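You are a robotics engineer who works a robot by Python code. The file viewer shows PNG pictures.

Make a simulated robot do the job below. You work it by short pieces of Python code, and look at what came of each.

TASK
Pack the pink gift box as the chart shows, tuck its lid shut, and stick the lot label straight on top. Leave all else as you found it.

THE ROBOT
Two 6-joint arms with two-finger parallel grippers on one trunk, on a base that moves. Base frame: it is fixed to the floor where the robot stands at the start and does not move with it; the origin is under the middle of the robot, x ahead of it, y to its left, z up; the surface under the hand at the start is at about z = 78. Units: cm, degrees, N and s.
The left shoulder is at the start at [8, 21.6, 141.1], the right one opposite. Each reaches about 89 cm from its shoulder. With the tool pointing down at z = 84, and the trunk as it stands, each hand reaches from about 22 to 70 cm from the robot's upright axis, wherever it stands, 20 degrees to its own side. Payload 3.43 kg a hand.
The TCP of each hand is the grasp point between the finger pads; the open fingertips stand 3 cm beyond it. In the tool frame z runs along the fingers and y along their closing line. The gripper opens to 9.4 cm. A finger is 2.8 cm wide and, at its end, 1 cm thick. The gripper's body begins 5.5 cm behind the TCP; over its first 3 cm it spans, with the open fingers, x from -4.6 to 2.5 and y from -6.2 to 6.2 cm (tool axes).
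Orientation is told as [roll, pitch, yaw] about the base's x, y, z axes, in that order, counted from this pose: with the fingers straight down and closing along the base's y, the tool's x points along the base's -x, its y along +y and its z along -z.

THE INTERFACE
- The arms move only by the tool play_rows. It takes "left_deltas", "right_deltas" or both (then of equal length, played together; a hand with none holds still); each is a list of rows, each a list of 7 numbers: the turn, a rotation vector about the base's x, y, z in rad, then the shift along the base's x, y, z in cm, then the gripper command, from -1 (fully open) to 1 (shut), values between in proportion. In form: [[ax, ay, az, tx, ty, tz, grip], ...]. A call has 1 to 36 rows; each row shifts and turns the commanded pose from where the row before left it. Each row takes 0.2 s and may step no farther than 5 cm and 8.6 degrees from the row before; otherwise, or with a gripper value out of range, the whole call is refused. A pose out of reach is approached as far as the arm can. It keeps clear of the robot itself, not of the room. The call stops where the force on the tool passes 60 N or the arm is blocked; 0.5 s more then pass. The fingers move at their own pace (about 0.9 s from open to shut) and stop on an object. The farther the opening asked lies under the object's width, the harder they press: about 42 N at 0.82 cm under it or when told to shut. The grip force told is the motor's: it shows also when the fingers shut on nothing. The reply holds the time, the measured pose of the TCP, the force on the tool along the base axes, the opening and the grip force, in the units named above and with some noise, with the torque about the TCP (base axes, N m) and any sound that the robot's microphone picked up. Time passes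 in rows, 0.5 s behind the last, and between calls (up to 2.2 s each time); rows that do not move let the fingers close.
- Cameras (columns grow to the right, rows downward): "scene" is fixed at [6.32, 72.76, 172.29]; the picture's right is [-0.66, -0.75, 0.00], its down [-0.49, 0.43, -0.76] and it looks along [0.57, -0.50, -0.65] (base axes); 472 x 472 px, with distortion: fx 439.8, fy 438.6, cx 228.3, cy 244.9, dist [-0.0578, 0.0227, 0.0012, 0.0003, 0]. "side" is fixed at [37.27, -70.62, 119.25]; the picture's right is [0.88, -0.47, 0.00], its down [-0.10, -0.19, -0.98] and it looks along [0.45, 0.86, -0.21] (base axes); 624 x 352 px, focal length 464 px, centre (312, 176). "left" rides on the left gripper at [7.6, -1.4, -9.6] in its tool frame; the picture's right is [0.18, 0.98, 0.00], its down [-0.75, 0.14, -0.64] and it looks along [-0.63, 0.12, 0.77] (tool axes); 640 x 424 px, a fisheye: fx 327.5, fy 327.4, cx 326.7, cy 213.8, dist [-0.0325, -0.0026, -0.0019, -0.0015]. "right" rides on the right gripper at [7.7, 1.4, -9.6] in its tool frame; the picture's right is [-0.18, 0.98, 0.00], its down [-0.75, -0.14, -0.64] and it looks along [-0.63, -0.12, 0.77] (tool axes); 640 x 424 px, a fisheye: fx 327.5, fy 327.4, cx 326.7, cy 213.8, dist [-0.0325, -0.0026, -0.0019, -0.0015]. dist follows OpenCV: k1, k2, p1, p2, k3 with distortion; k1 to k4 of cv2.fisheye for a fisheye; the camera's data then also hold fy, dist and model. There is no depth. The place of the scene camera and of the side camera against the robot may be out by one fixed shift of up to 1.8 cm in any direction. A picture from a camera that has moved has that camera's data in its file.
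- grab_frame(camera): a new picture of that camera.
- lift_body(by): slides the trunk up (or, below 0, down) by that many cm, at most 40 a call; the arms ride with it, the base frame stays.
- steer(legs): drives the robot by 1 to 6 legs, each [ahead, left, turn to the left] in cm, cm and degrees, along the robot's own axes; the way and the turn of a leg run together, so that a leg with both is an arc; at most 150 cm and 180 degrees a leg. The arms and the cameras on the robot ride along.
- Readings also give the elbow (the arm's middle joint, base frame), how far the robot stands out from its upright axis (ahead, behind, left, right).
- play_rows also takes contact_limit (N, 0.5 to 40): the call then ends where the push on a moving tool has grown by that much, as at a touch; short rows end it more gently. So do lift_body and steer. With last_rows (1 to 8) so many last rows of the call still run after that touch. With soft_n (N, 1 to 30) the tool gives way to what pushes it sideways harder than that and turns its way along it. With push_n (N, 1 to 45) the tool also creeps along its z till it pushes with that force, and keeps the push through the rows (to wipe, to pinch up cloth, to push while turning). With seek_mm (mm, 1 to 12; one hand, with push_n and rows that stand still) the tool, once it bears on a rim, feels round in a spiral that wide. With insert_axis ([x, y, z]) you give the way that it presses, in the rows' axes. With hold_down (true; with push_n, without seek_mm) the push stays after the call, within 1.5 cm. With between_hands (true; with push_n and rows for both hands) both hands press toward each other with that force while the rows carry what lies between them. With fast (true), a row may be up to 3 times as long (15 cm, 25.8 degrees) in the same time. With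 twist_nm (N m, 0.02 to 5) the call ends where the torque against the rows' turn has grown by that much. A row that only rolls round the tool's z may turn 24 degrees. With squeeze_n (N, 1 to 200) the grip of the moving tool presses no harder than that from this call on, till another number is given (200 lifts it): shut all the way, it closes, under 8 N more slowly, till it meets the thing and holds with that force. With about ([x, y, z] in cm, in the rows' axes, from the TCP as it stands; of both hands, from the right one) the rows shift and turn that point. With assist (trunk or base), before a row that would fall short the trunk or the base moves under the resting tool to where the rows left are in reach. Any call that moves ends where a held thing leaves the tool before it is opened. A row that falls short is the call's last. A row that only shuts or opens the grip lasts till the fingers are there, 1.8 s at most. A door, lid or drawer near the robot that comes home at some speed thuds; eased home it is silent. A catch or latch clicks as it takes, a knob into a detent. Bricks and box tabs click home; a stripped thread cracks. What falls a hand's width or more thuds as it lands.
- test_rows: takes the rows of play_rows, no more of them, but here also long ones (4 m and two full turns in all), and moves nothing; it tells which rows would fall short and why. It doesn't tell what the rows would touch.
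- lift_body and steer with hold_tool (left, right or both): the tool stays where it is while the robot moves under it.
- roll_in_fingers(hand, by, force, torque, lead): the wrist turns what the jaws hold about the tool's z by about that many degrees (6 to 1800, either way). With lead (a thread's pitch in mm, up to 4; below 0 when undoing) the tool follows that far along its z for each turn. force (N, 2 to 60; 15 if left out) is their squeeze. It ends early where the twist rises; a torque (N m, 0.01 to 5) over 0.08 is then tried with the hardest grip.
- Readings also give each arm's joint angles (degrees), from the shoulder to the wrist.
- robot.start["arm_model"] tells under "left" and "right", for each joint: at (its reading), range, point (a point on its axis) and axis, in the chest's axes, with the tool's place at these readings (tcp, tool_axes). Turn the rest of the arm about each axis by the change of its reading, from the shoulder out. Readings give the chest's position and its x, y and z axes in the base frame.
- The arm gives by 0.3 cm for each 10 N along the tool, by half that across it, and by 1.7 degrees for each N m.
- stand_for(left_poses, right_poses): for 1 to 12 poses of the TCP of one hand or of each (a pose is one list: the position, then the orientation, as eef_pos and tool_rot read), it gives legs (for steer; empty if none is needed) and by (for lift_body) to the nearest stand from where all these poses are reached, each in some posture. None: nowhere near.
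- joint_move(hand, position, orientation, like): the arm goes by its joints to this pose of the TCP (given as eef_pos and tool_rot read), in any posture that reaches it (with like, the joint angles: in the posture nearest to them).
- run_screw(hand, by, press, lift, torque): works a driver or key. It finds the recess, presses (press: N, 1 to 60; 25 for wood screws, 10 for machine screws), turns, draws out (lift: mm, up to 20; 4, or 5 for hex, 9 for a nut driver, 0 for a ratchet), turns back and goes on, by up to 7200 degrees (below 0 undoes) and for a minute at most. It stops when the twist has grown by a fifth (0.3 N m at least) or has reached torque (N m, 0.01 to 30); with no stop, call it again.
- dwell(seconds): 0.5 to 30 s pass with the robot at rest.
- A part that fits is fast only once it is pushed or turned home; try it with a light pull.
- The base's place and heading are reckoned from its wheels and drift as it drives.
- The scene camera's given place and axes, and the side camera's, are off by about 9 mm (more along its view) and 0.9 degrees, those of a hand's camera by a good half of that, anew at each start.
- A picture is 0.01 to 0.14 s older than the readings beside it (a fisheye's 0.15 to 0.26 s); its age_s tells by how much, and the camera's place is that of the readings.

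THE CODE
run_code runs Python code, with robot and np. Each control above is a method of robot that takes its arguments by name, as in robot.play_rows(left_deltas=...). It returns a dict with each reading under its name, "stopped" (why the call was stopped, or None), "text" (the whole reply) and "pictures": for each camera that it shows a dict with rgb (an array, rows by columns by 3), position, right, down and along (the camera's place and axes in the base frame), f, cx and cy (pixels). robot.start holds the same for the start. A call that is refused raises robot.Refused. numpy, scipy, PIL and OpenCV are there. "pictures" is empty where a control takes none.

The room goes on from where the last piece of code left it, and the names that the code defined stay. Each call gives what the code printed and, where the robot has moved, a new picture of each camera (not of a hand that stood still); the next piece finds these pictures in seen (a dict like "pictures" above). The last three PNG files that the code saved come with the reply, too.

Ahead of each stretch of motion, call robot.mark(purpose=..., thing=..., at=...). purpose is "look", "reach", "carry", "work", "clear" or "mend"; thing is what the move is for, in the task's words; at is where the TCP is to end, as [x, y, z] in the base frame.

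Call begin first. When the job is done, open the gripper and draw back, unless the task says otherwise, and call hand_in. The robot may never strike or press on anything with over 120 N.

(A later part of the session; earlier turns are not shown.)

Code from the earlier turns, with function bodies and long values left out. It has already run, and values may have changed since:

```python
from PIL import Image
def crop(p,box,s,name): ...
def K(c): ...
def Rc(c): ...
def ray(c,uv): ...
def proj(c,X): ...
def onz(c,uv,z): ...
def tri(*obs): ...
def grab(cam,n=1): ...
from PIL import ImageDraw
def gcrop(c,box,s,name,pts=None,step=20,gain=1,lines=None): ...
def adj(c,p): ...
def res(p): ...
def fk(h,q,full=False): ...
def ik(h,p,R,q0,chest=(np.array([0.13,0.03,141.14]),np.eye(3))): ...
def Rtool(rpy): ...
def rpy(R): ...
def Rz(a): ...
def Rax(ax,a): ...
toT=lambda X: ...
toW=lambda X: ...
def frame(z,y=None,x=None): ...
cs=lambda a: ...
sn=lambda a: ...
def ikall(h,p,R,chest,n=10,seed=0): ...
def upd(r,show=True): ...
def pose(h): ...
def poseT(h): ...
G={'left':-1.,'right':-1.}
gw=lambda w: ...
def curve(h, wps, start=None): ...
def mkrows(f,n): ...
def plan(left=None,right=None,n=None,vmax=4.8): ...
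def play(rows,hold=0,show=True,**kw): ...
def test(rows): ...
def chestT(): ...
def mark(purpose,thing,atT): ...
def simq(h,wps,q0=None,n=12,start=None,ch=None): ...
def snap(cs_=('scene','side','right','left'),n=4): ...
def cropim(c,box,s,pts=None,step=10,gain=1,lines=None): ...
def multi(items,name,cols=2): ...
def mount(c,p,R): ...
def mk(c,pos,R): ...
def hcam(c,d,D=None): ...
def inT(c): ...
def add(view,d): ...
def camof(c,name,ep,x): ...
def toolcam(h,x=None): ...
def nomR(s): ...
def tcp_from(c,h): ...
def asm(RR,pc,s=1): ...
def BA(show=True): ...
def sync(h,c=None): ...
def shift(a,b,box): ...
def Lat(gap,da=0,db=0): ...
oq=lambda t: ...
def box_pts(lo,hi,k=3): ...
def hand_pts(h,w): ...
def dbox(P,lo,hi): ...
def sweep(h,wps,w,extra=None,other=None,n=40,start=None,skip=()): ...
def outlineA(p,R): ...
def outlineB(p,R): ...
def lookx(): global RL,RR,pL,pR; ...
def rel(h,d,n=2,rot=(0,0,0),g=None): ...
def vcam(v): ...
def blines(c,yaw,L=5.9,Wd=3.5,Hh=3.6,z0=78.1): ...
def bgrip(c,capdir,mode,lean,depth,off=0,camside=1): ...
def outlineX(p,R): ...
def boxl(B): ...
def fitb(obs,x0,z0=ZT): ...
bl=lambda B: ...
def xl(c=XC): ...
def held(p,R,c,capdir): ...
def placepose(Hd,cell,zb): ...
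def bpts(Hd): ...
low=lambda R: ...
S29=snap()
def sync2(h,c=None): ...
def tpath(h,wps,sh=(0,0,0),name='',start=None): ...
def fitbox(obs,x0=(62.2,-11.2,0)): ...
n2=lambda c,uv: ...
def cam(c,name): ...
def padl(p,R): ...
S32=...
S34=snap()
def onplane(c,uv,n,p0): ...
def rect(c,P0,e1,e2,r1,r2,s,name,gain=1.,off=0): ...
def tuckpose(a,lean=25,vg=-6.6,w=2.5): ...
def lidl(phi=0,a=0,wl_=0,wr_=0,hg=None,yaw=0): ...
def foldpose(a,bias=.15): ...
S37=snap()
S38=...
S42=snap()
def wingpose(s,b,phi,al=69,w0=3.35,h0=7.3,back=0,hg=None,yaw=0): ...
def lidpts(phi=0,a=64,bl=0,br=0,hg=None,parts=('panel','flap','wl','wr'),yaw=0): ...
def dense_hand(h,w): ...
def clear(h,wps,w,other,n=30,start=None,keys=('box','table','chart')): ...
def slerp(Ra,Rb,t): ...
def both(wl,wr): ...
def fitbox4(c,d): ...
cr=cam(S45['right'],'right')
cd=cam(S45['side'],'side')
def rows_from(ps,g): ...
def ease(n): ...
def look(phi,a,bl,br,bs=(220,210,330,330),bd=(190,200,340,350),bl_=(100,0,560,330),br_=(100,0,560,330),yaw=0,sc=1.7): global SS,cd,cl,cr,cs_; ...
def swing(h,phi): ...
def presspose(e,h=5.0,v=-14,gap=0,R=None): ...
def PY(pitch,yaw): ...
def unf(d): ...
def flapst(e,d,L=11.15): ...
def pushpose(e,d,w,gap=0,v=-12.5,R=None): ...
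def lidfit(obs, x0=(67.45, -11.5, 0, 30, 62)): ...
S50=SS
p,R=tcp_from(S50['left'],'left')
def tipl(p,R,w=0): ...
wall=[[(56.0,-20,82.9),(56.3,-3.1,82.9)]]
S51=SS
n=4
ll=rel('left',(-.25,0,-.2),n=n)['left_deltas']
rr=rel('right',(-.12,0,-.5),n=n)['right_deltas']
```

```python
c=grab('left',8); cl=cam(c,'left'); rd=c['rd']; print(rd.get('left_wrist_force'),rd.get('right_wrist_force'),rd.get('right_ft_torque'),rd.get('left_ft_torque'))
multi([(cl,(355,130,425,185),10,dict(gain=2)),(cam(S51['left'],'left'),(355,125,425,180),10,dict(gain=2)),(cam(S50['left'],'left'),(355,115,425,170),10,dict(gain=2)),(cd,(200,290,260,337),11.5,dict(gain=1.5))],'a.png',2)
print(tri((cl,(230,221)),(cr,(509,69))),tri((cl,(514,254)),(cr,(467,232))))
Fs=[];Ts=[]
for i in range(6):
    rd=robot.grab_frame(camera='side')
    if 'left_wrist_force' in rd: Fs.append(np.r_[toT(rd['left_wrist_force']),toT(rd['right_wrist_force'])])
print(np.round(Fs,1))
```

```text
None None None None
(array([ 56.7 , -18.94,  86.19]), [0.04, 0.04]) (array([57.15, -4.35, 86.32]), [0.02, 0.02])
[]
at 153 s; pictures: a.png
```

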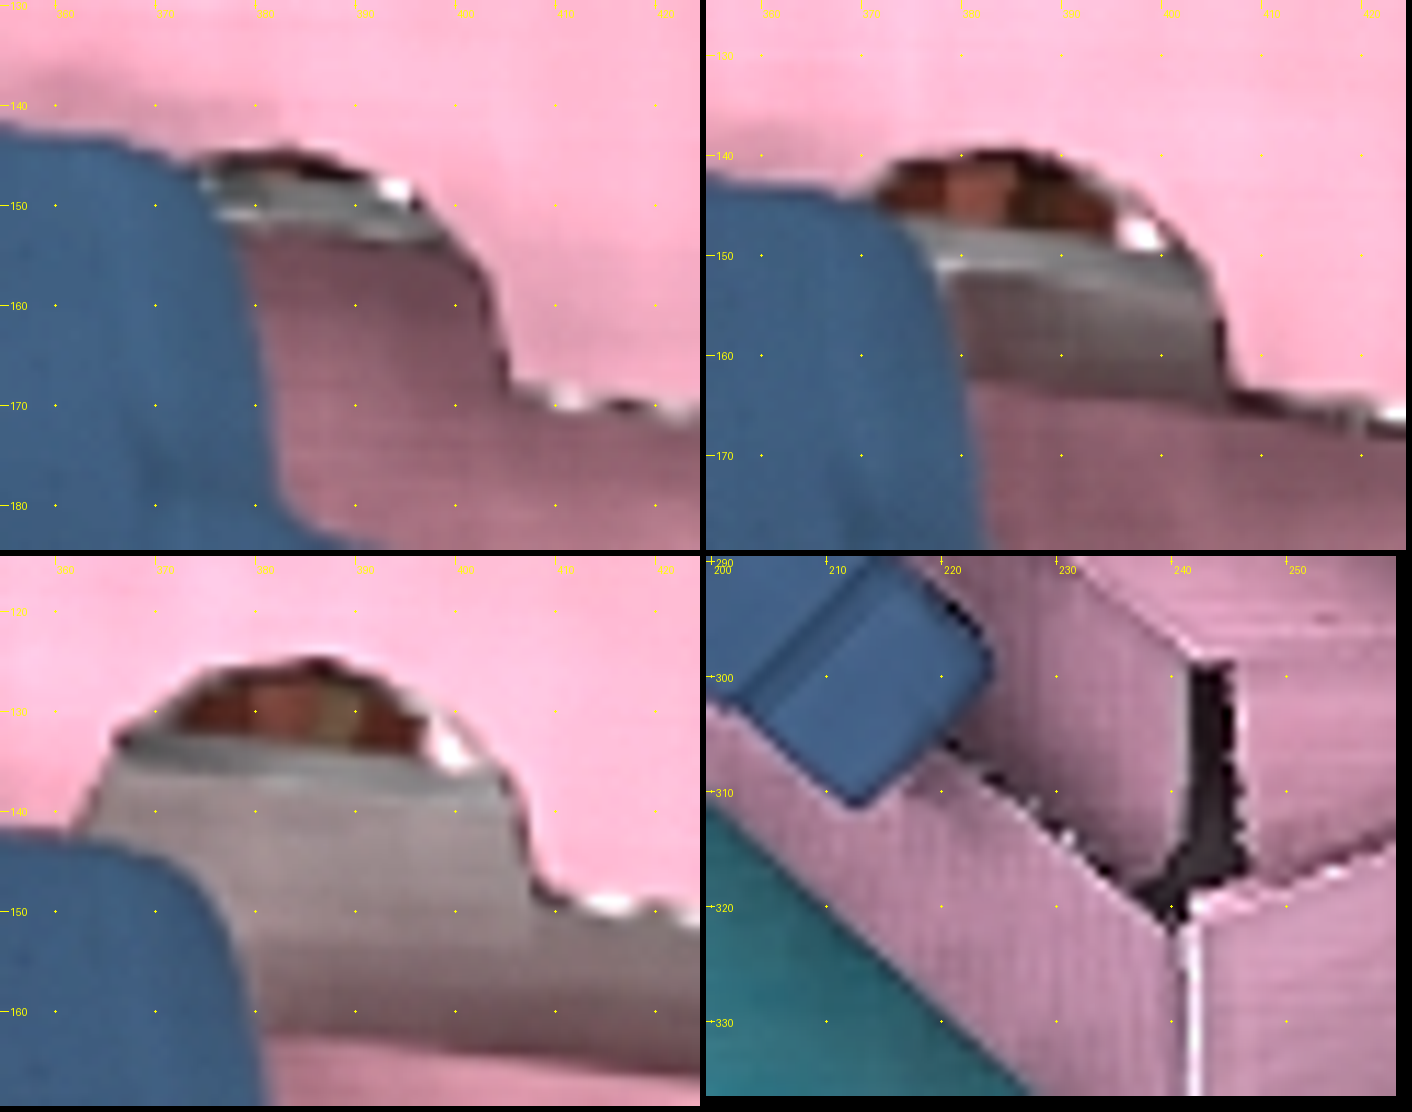

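```python
mark('clear','tuck flap of the lid',poseT('left')[0]+[-2.2,.4,1.6])
r=play(rel('left',(-2.2,.4,1.6),n=3),hold=2)
look(78,94,85,85,yaw=-1.2,bl_=(200,0,560,260),br_=(300,0,640,260),sc=2.2); S53=SS
```

```text
t 154.4 stopped: None
  left T [ 51.4 -12.2  87. ] rpyT [ -0.7 -39.8 -13.9] w 0.0 gf 26.1 F_T [ 0.31 -0.47  0.7 ] q [-52 -10   0 103 -26 -62  44]
  right T [ 63.53 -14.36  87.46] rpyT [ -0.3 -28.2  80.1] w 0.03 gf 11.8 F_T [ 3.18 -0.95  7.9 ] q [ -7   9   0  87  27 -87 -73]
  TEXT: left joints allow a turn about the tool's z of: [210.0, -120.0]
at 154 s; pictures: scene, left, side, a.png, b.png
```

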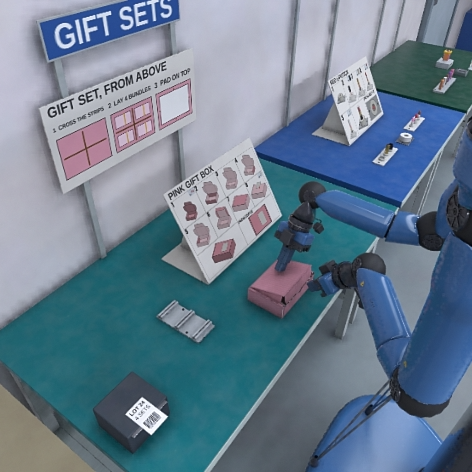

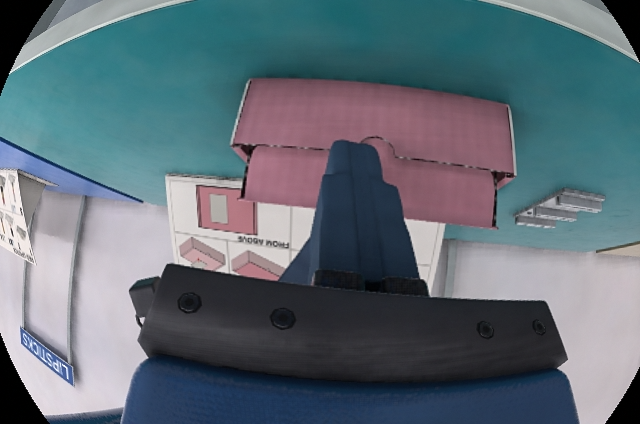

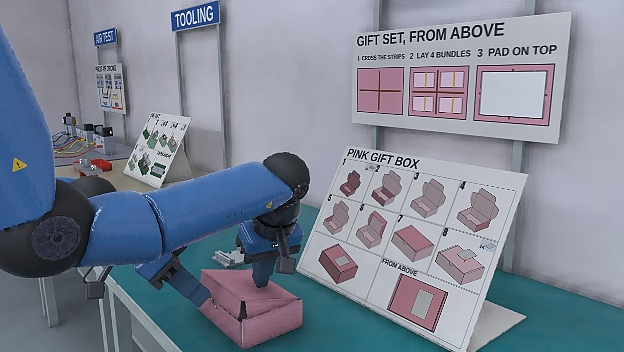

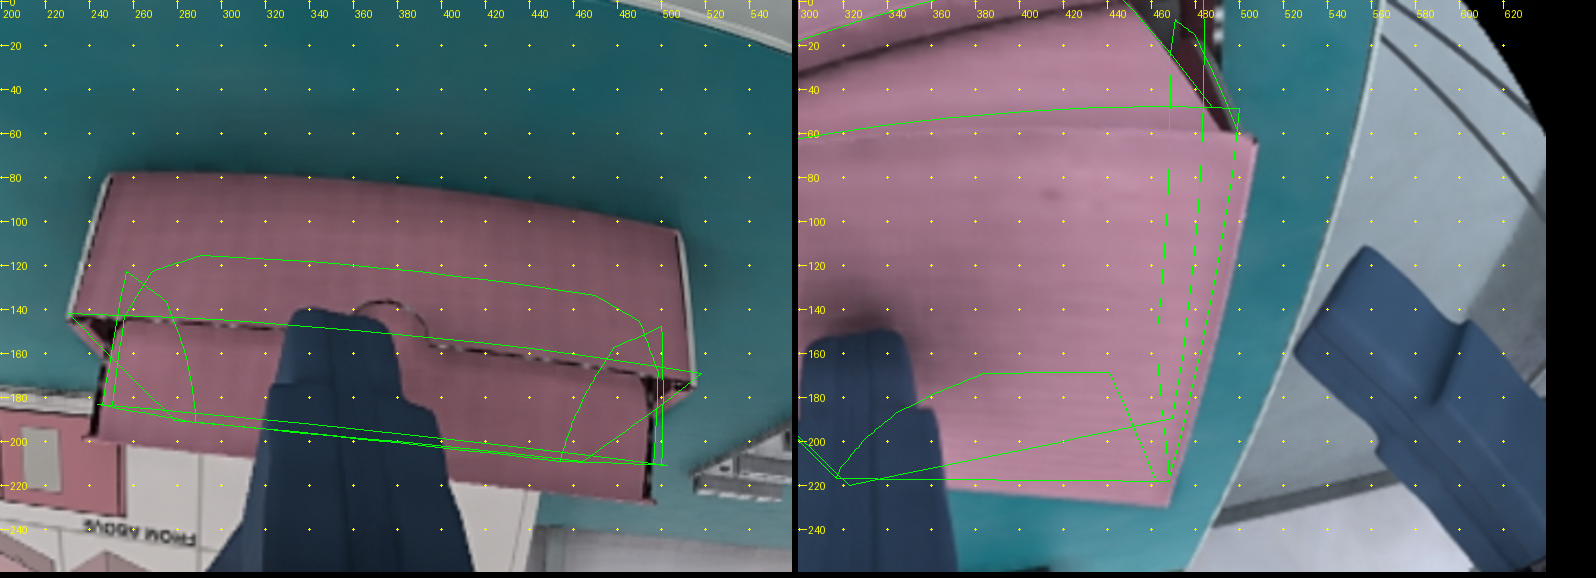

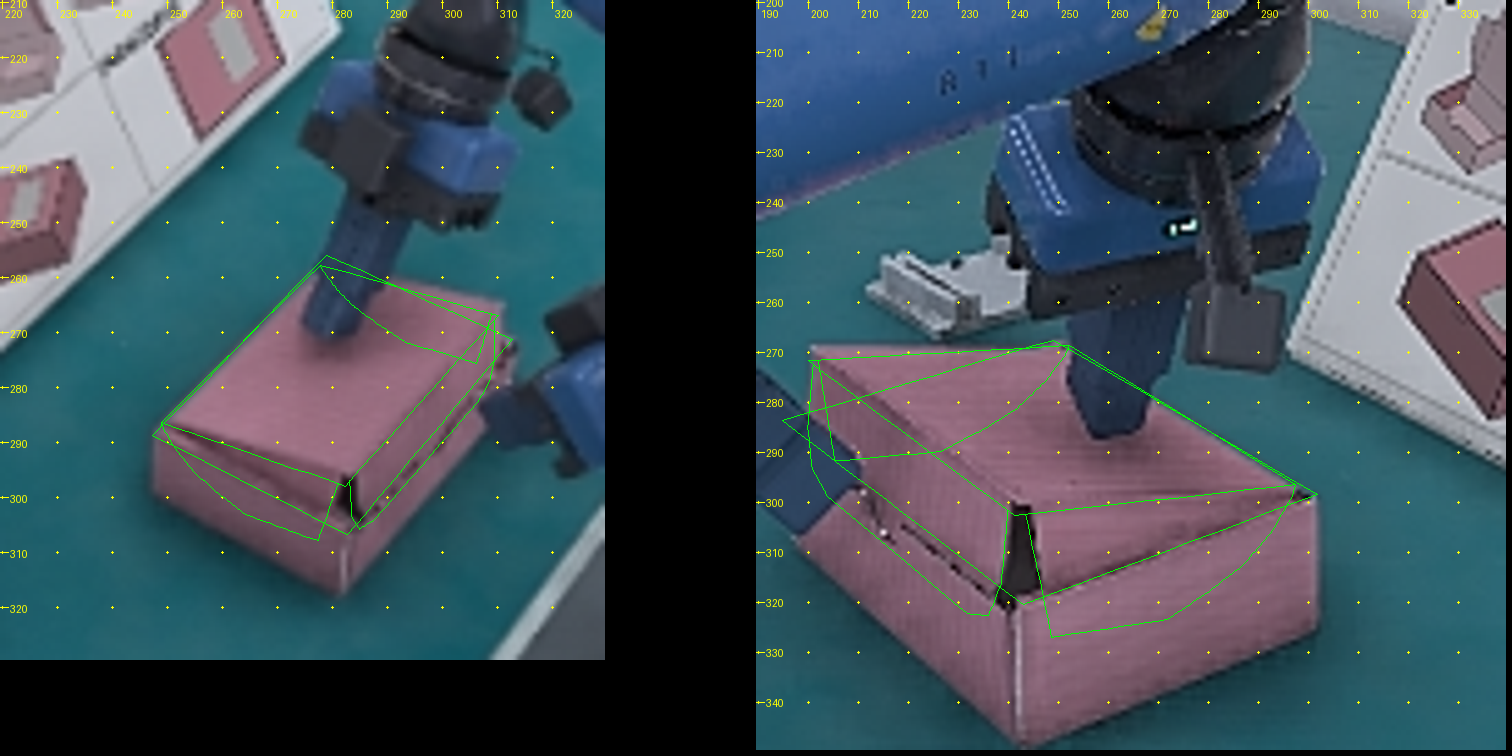

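```python
mark('work','lid of the pink gift box',poseT('right')[0]+[-.15,0,-1.4])
r=play(rel('right',(-.15,0,-1.4),n=7),hold=2,contact_limit=10)
look(90,90,85,85,yaw=-1.2,bl_=(200,0,560,260),br_=(300,0,640,260),sc=2.2); S54=SS
```

```text
t 155.7 stopped: stopped in row 4 (right hand): the force on the tool changed by as much as was asked; the commanded pose now lies on the row's line, as far along as the tool got
  left T [ 51.43 -12.24  87.01] rpyT [ -0.7 -39.8 -13.9] w 0.0 gf 26.1 F_T [ 0.78 -0.16  0.3 ] q [-52 -10   0 103 -26 -62  44]
  right T [ 63.51 -14.33  87.69] rpyT [ -0.1 -28.   80.1] w 0.03 gf 12.2 F_T [ 1.71 -0.65  2.3 ] q [ -7   9   0  87  27 -88 -72]
  TEXT: right joints allow a turn about the tool's z of: [240.0, -100.0] | stopped in row 4 (right hand): the force on the tool changed by as much as was asked; the commanded pose now lies on the row's line, as far along as the tool got
at 156 s; pictures: scene, side, a.png, b.png
```

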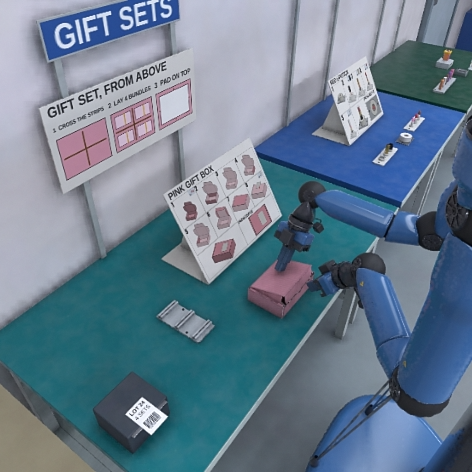

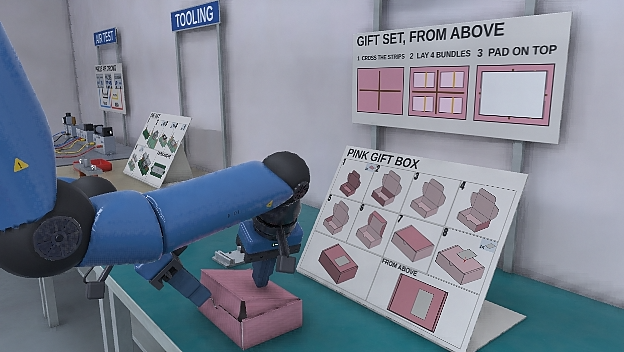

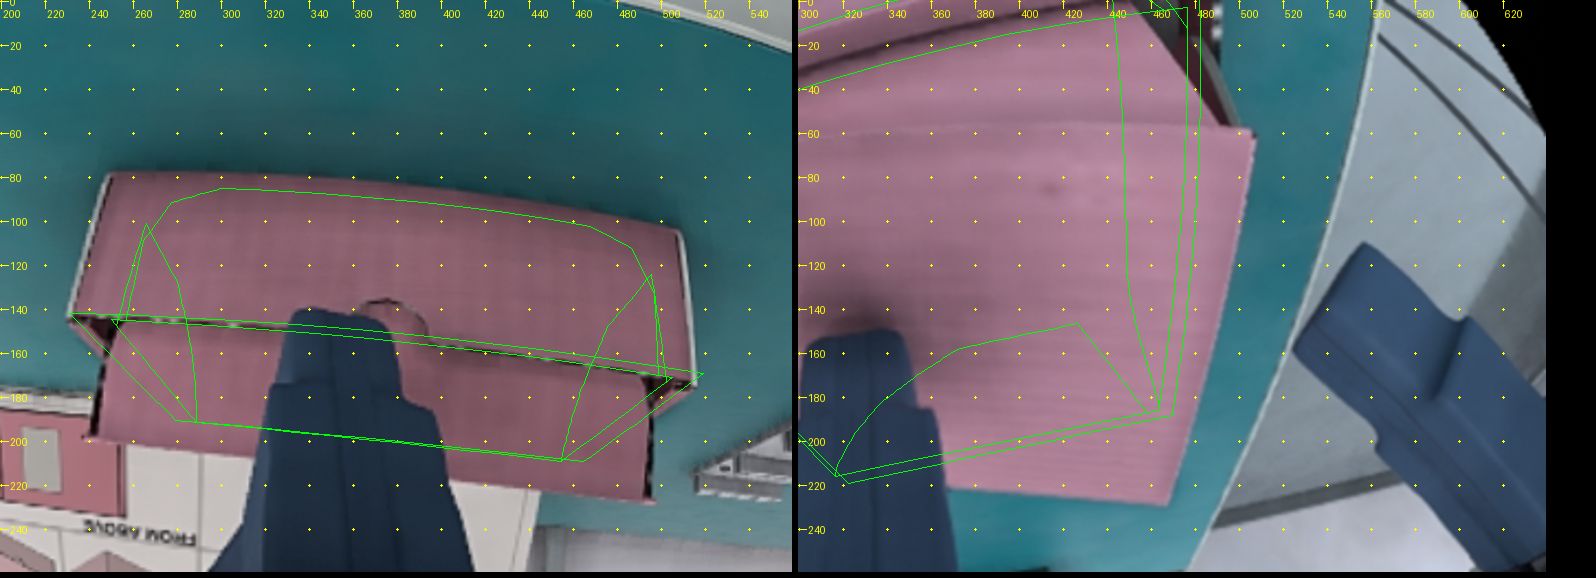

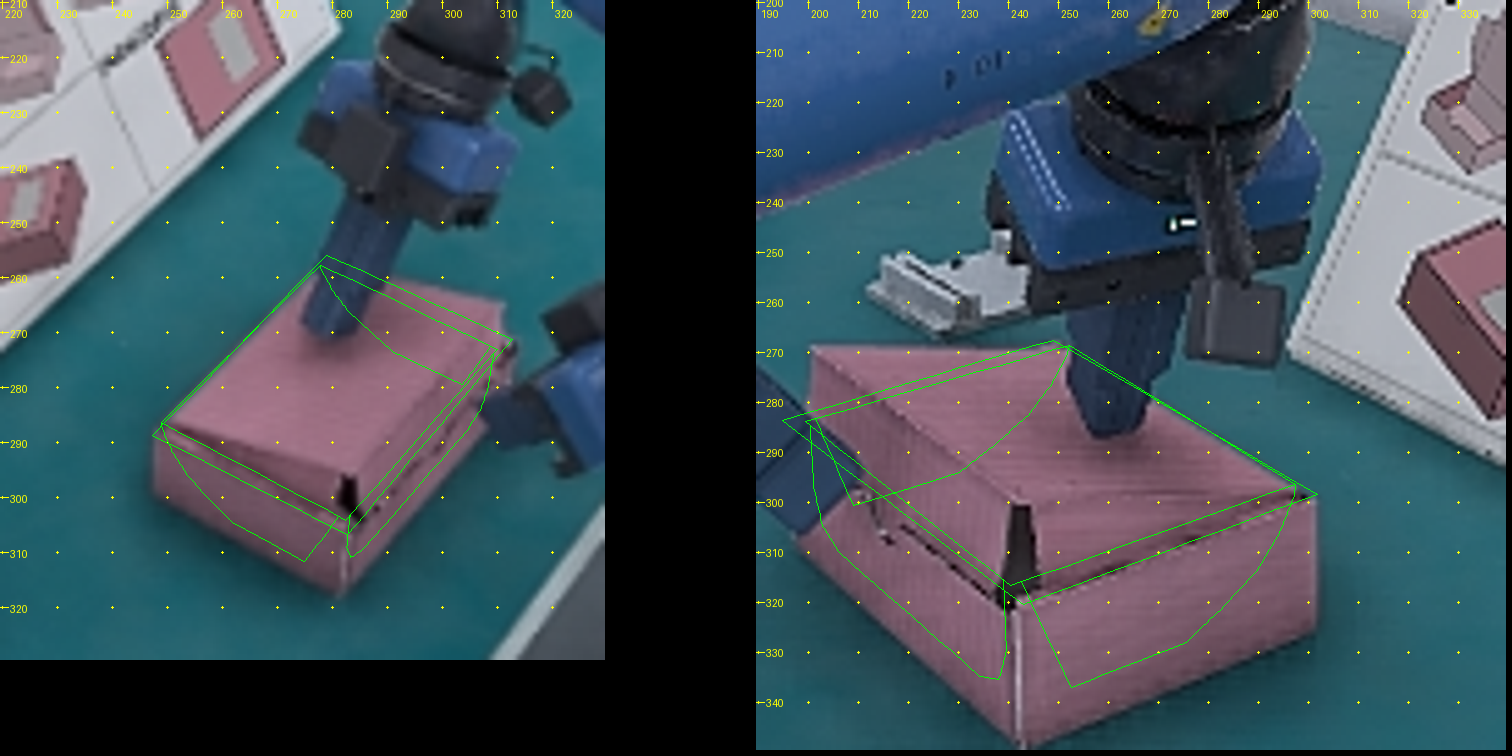

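```python
c=grab('left',12); cl=cam(c,'left')
multi([(cl,(350,122,410,168),12,dict(gain=1.5)),(cl,(222,130,282,205),7.4,dict(gain=2.5)),(cl,(470,155,530,232),7.2,dict(gain=2.5)),(cd,(200,290,260,336),12,dict(gain=1.5))],'a.png',2)
print('crease',tri((cl,(243,198.5)),(cr,(508,63))),tri((cl,(486,226)),(cr,(467,229))))
print('notch bottom',onplane(cl,[(375,136),(395,156),(300,146),(450,164)],(1,0.021,0),(55.95,-11.6,0)))
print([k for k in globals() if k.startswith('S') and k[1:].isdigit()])
```

```text
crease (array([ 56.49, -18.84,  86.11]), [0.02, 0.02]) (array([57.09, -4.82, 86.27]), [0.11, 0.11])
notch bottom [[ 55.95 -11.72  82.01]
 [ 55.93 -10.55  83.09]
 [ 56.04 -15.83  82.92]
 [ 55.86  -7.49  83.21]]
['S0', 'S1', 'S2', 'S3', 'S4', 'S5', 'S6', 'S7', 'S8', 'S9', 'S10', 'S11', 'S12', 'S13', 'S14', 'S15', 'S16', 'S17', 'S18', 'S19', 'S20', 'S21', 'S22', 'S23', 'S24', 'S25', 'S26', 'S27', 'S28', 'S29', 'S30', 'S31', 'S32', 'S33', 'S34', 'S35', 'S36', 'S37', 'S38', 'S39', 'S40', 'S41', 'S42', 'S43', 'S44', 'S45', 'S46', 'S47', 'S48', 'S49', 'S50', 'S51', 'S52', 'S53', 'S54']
at 156 s; pictures: a.png
```

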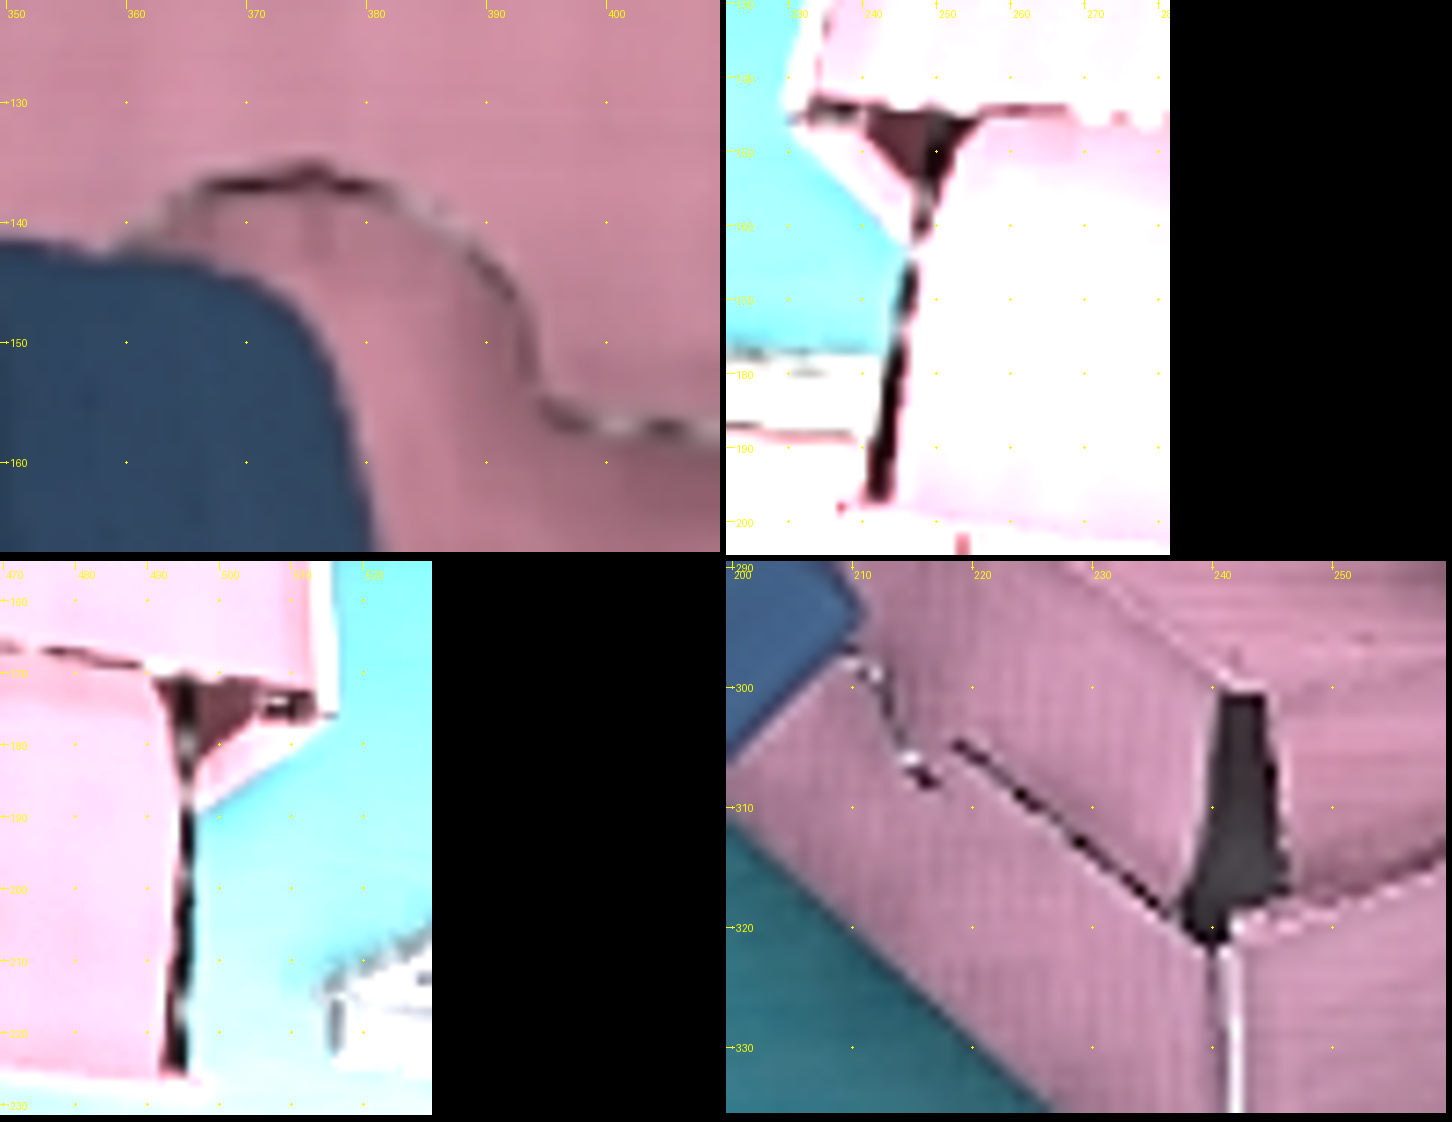

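```python
ims=[]
for k in range(26,40):
    S=globals()['S%d'%k]
    for h in('left','right'):
        if isinstance(S,dict) and h in S:
            im=Image.fromarray(S[h]['rgb']).resize((320,212)); ImageDraw.Draw(im).text((4,4),'S%d %s'%(k,h),fill=(255,255,0)); ims.append(im)
o=Image.new('RGB',(320*5,212*(-(-len(ims)//5))))
for i,im in enumerate(ims): o.paste(im,((i%5)*320,(i//5)*212))
o.save('a.png')
```

```text
at 156 s; pictures: a.png
```

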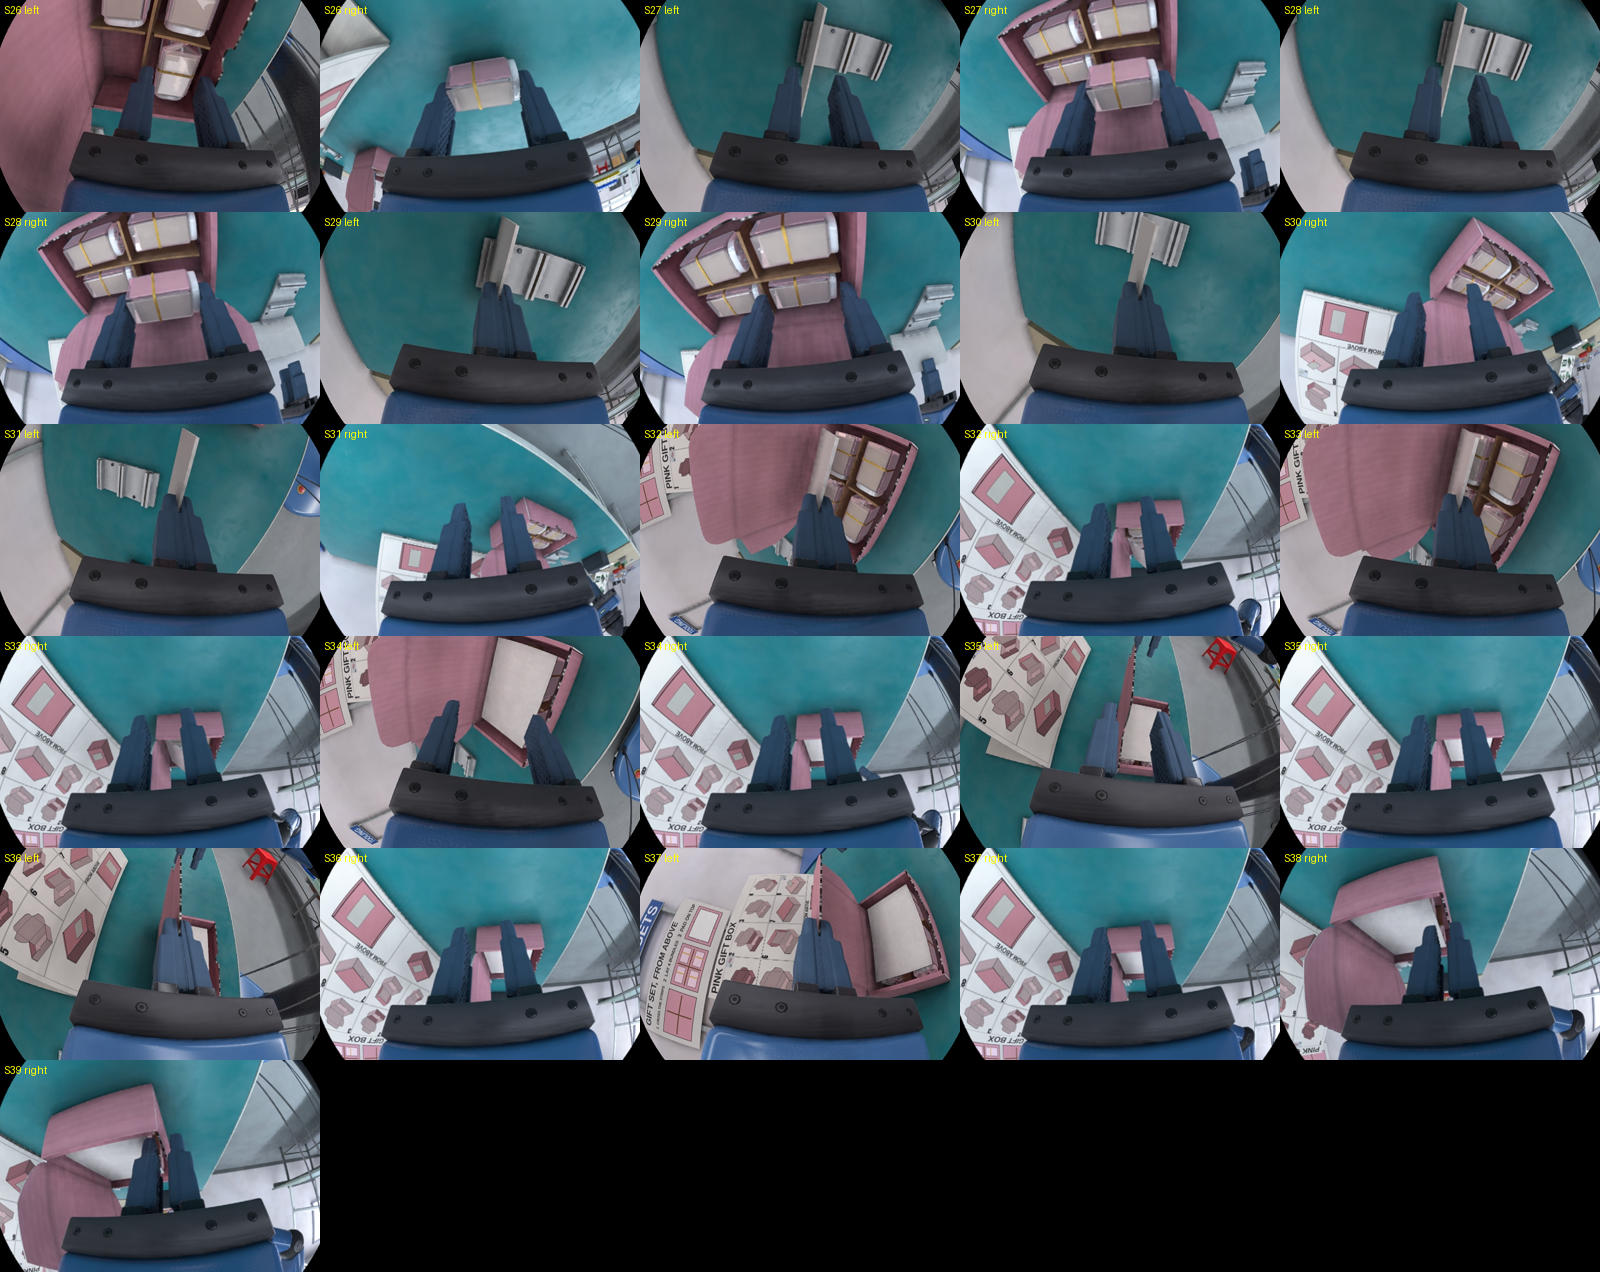

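```python
multi([(S32['left'],(360,0,570,290),3,dict(gain=1.5,step=0)),(S34['left'],(310,0,540,290),3,dict(gain=1.5,step=0)),(S38['right'],(150,20,330,260),3.6,dict(gain=1.3,step=0))],'a.png',3)
multi([(S37['left'],(470,30,630,300),3.3,dict(gain=1.5,step=0)),(S42['left'],(490,0,640,270),3.3,dict(gain=1.6,step=0)),(S29['right'],(0,0,440,200),1.5,dict(gain=1.2,step=0))],'b.png',3)
```

```text
at 156 s; pictures: b.png
```

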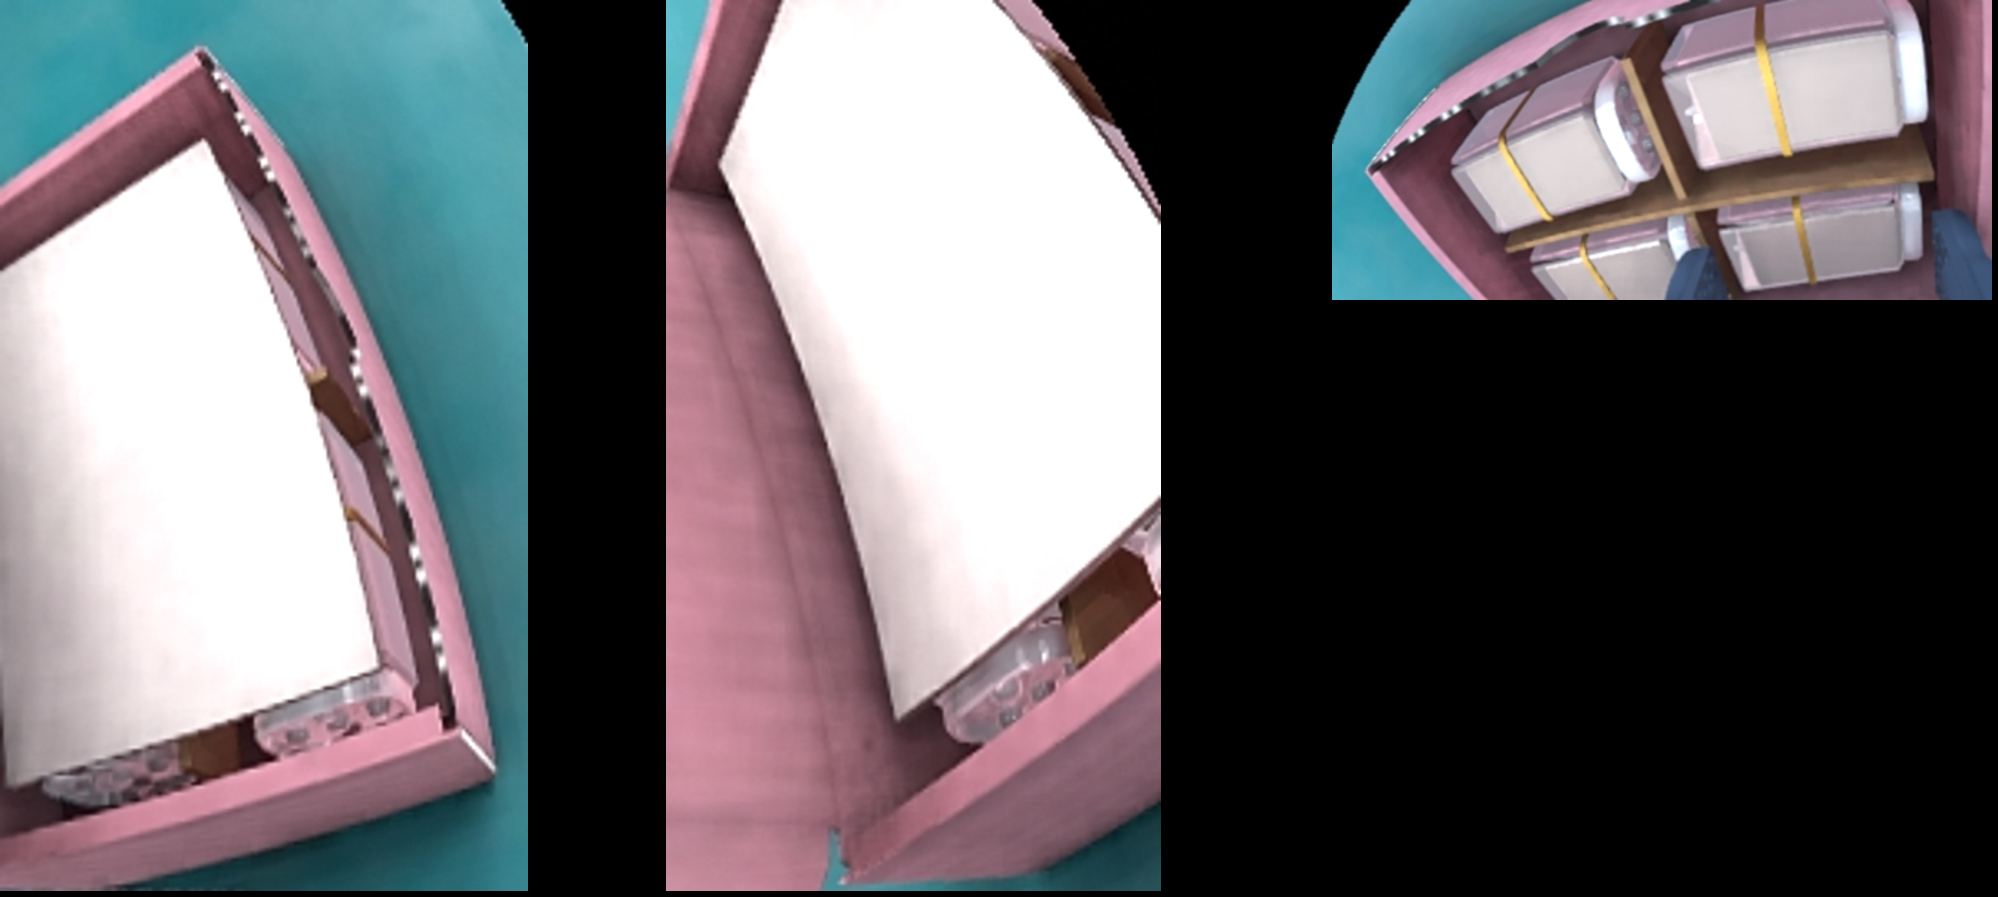

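```python
pl,Rl=poseT('left'); pl=np.array([51.5,-12.2,87.05])
P=[pl,(52.4,-12.35,86.65),(53.0,-12.45,86.3),(53.3,-12.5,86.2),(53.55,-12.5,86.15),(53.75,-12.5,86.05),(53.8,-12.5,85.9),(53.72,-12.5,85.78),(53.65,-12.5,85.68)]
ll=rows_from([(np.array(p),Rl) for p in P],G['left'])
dz=[0,0,.07,.08,.1,.15,.2,.2]
rr=[[0,0,0]+[float(x) for x in toW(np.array([-.2*d,0,-d]))]+[G['right']] for d in dz]
mark('mend','tuck flap of the lid',P[-1])
r=play({'left_deltas':ll,'right_deltas':rr},hold=2,contact_limit=16)
look(77,96,85,85,yaw=-1.2,bl_=(200,0,560,260),br_=(300,0,640,260),sc=2.2); S55=SS
```

```text
t 158.1 stopped: None
  left T [ 53.42 -12.45  85.96] rpyT [ -0.8 -40.1 -14. ] w 0.0 gf 26.0 F_T [-4.53  0.3   6.  ] q [-49  -7   0  98 -25 -59  42]
  right T [ 63.22 -14.38  87.49] rpyT [ -0.9 -28.4  80.3] w 0.03 gf 12.1 F_T [ 4.53 -0.81 15.9 ] q [ -7   9   0  87  27 -87 -73]
  TEXT: left joints allow a turn about the tool's z of: [210.0, -130.0] | right joints allow a turn about the tool's z of: [240.0, -100.0]
at 158 s; pictures: scene, left, side, a.png, b.png
```

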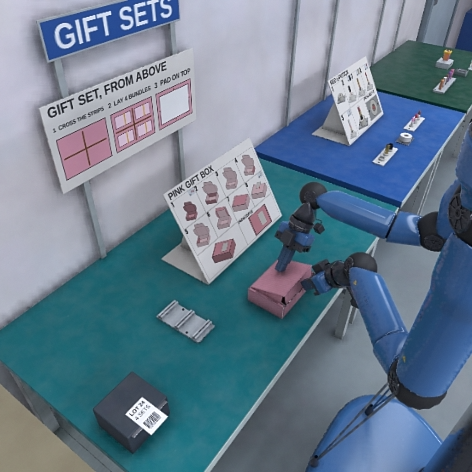

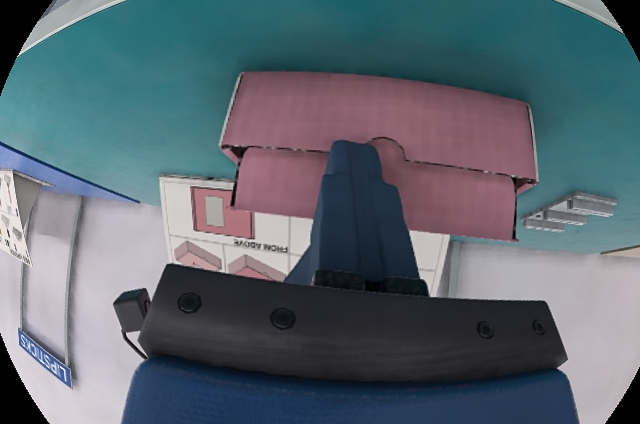

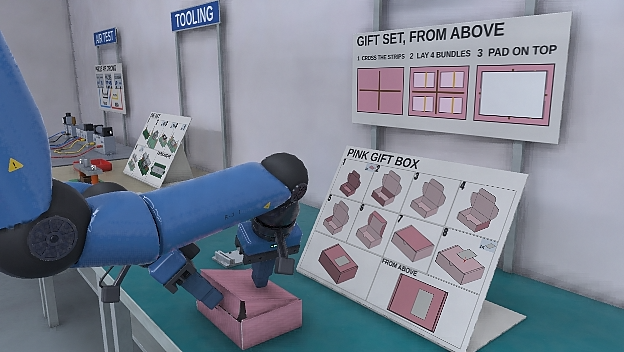

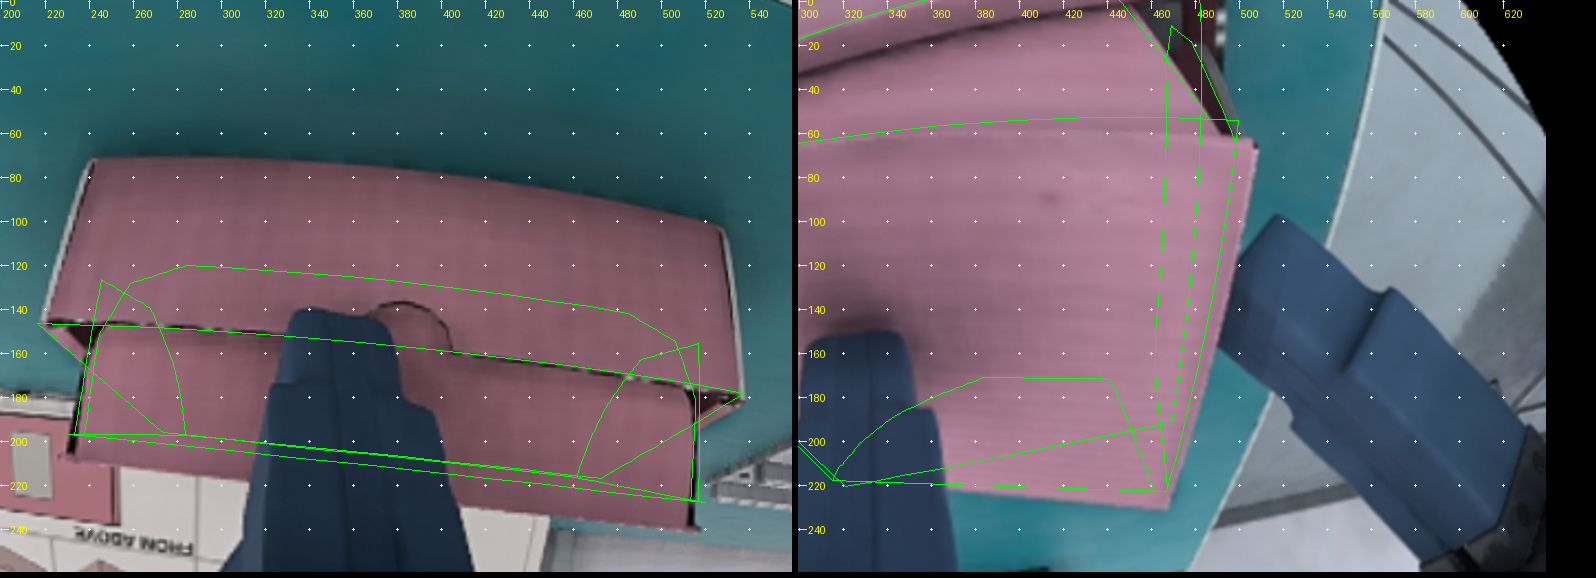

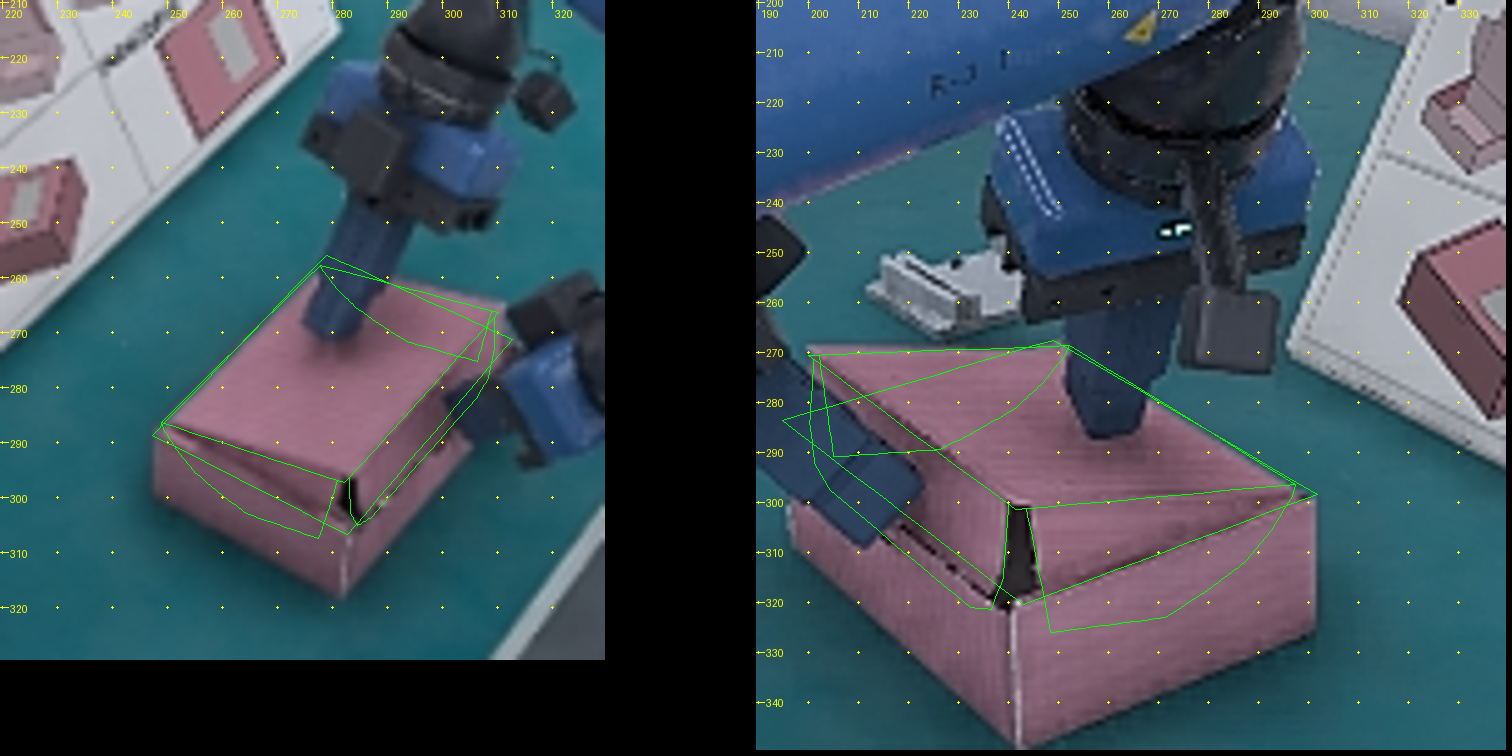

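```python
def drows(ds,g): return [[0,0,0]+[float(x) for x in toW(np.array(d,float))]+[g] for d in ds]
ll=drows([(-.03,0,.2),(0,0,.2),(.08,0,.06),(.1,0,0),(.07,0,0)],G['left'])
rr=drows([(.05,0,.3),(.05,0,.25),(.02,0,.12),(0,0,0),(0,0,0)],G['right'])
r=play({'left_deltas':ll,'right_deltas':rr},hold=3)
look(75,100,85,85,yaw=-1.2,bl_=(200,0,560,260),br_=(300,0,640,260),sc=2.2); S56=SS
multi([(cl,(350,120,420,170),10,dict(gain=1.5)),(S55['left'],(350,120,420,170),10,dict(gain=1.5)),(cr,(440,0,520,80),6.2,dict(gain=1.4)),(S55['right'],(440,0,520,80),6.2,dict(gain=1.4))],'a.png',2)
```

```text
t 159.8 stopped: None
  left T [ 53.75 -12.36  86.09] rpyT [ -0.6 -39.4 -14. ] w 0.0 gf 26.1 F_T [-6.29  0.66  0.7 ] q [-49  -7   0  99 -24 -60  41]
  right T [ 63.39 -14.31  87.51] rpyT [ -0.4 -28.   80.1] w 0.03 gf 11.6 F_T [2.82 0.35 5.3 ] q [ -7   9   0  87  27 -87 -73]
  TEXT: left joints allow a turn about the tool's z of: [210.0, -130.0] | right joints allow a turn about the tool's z of: [240.0, -100.0]
at 160 s; pictures: scene, side, b.png, a.png
```

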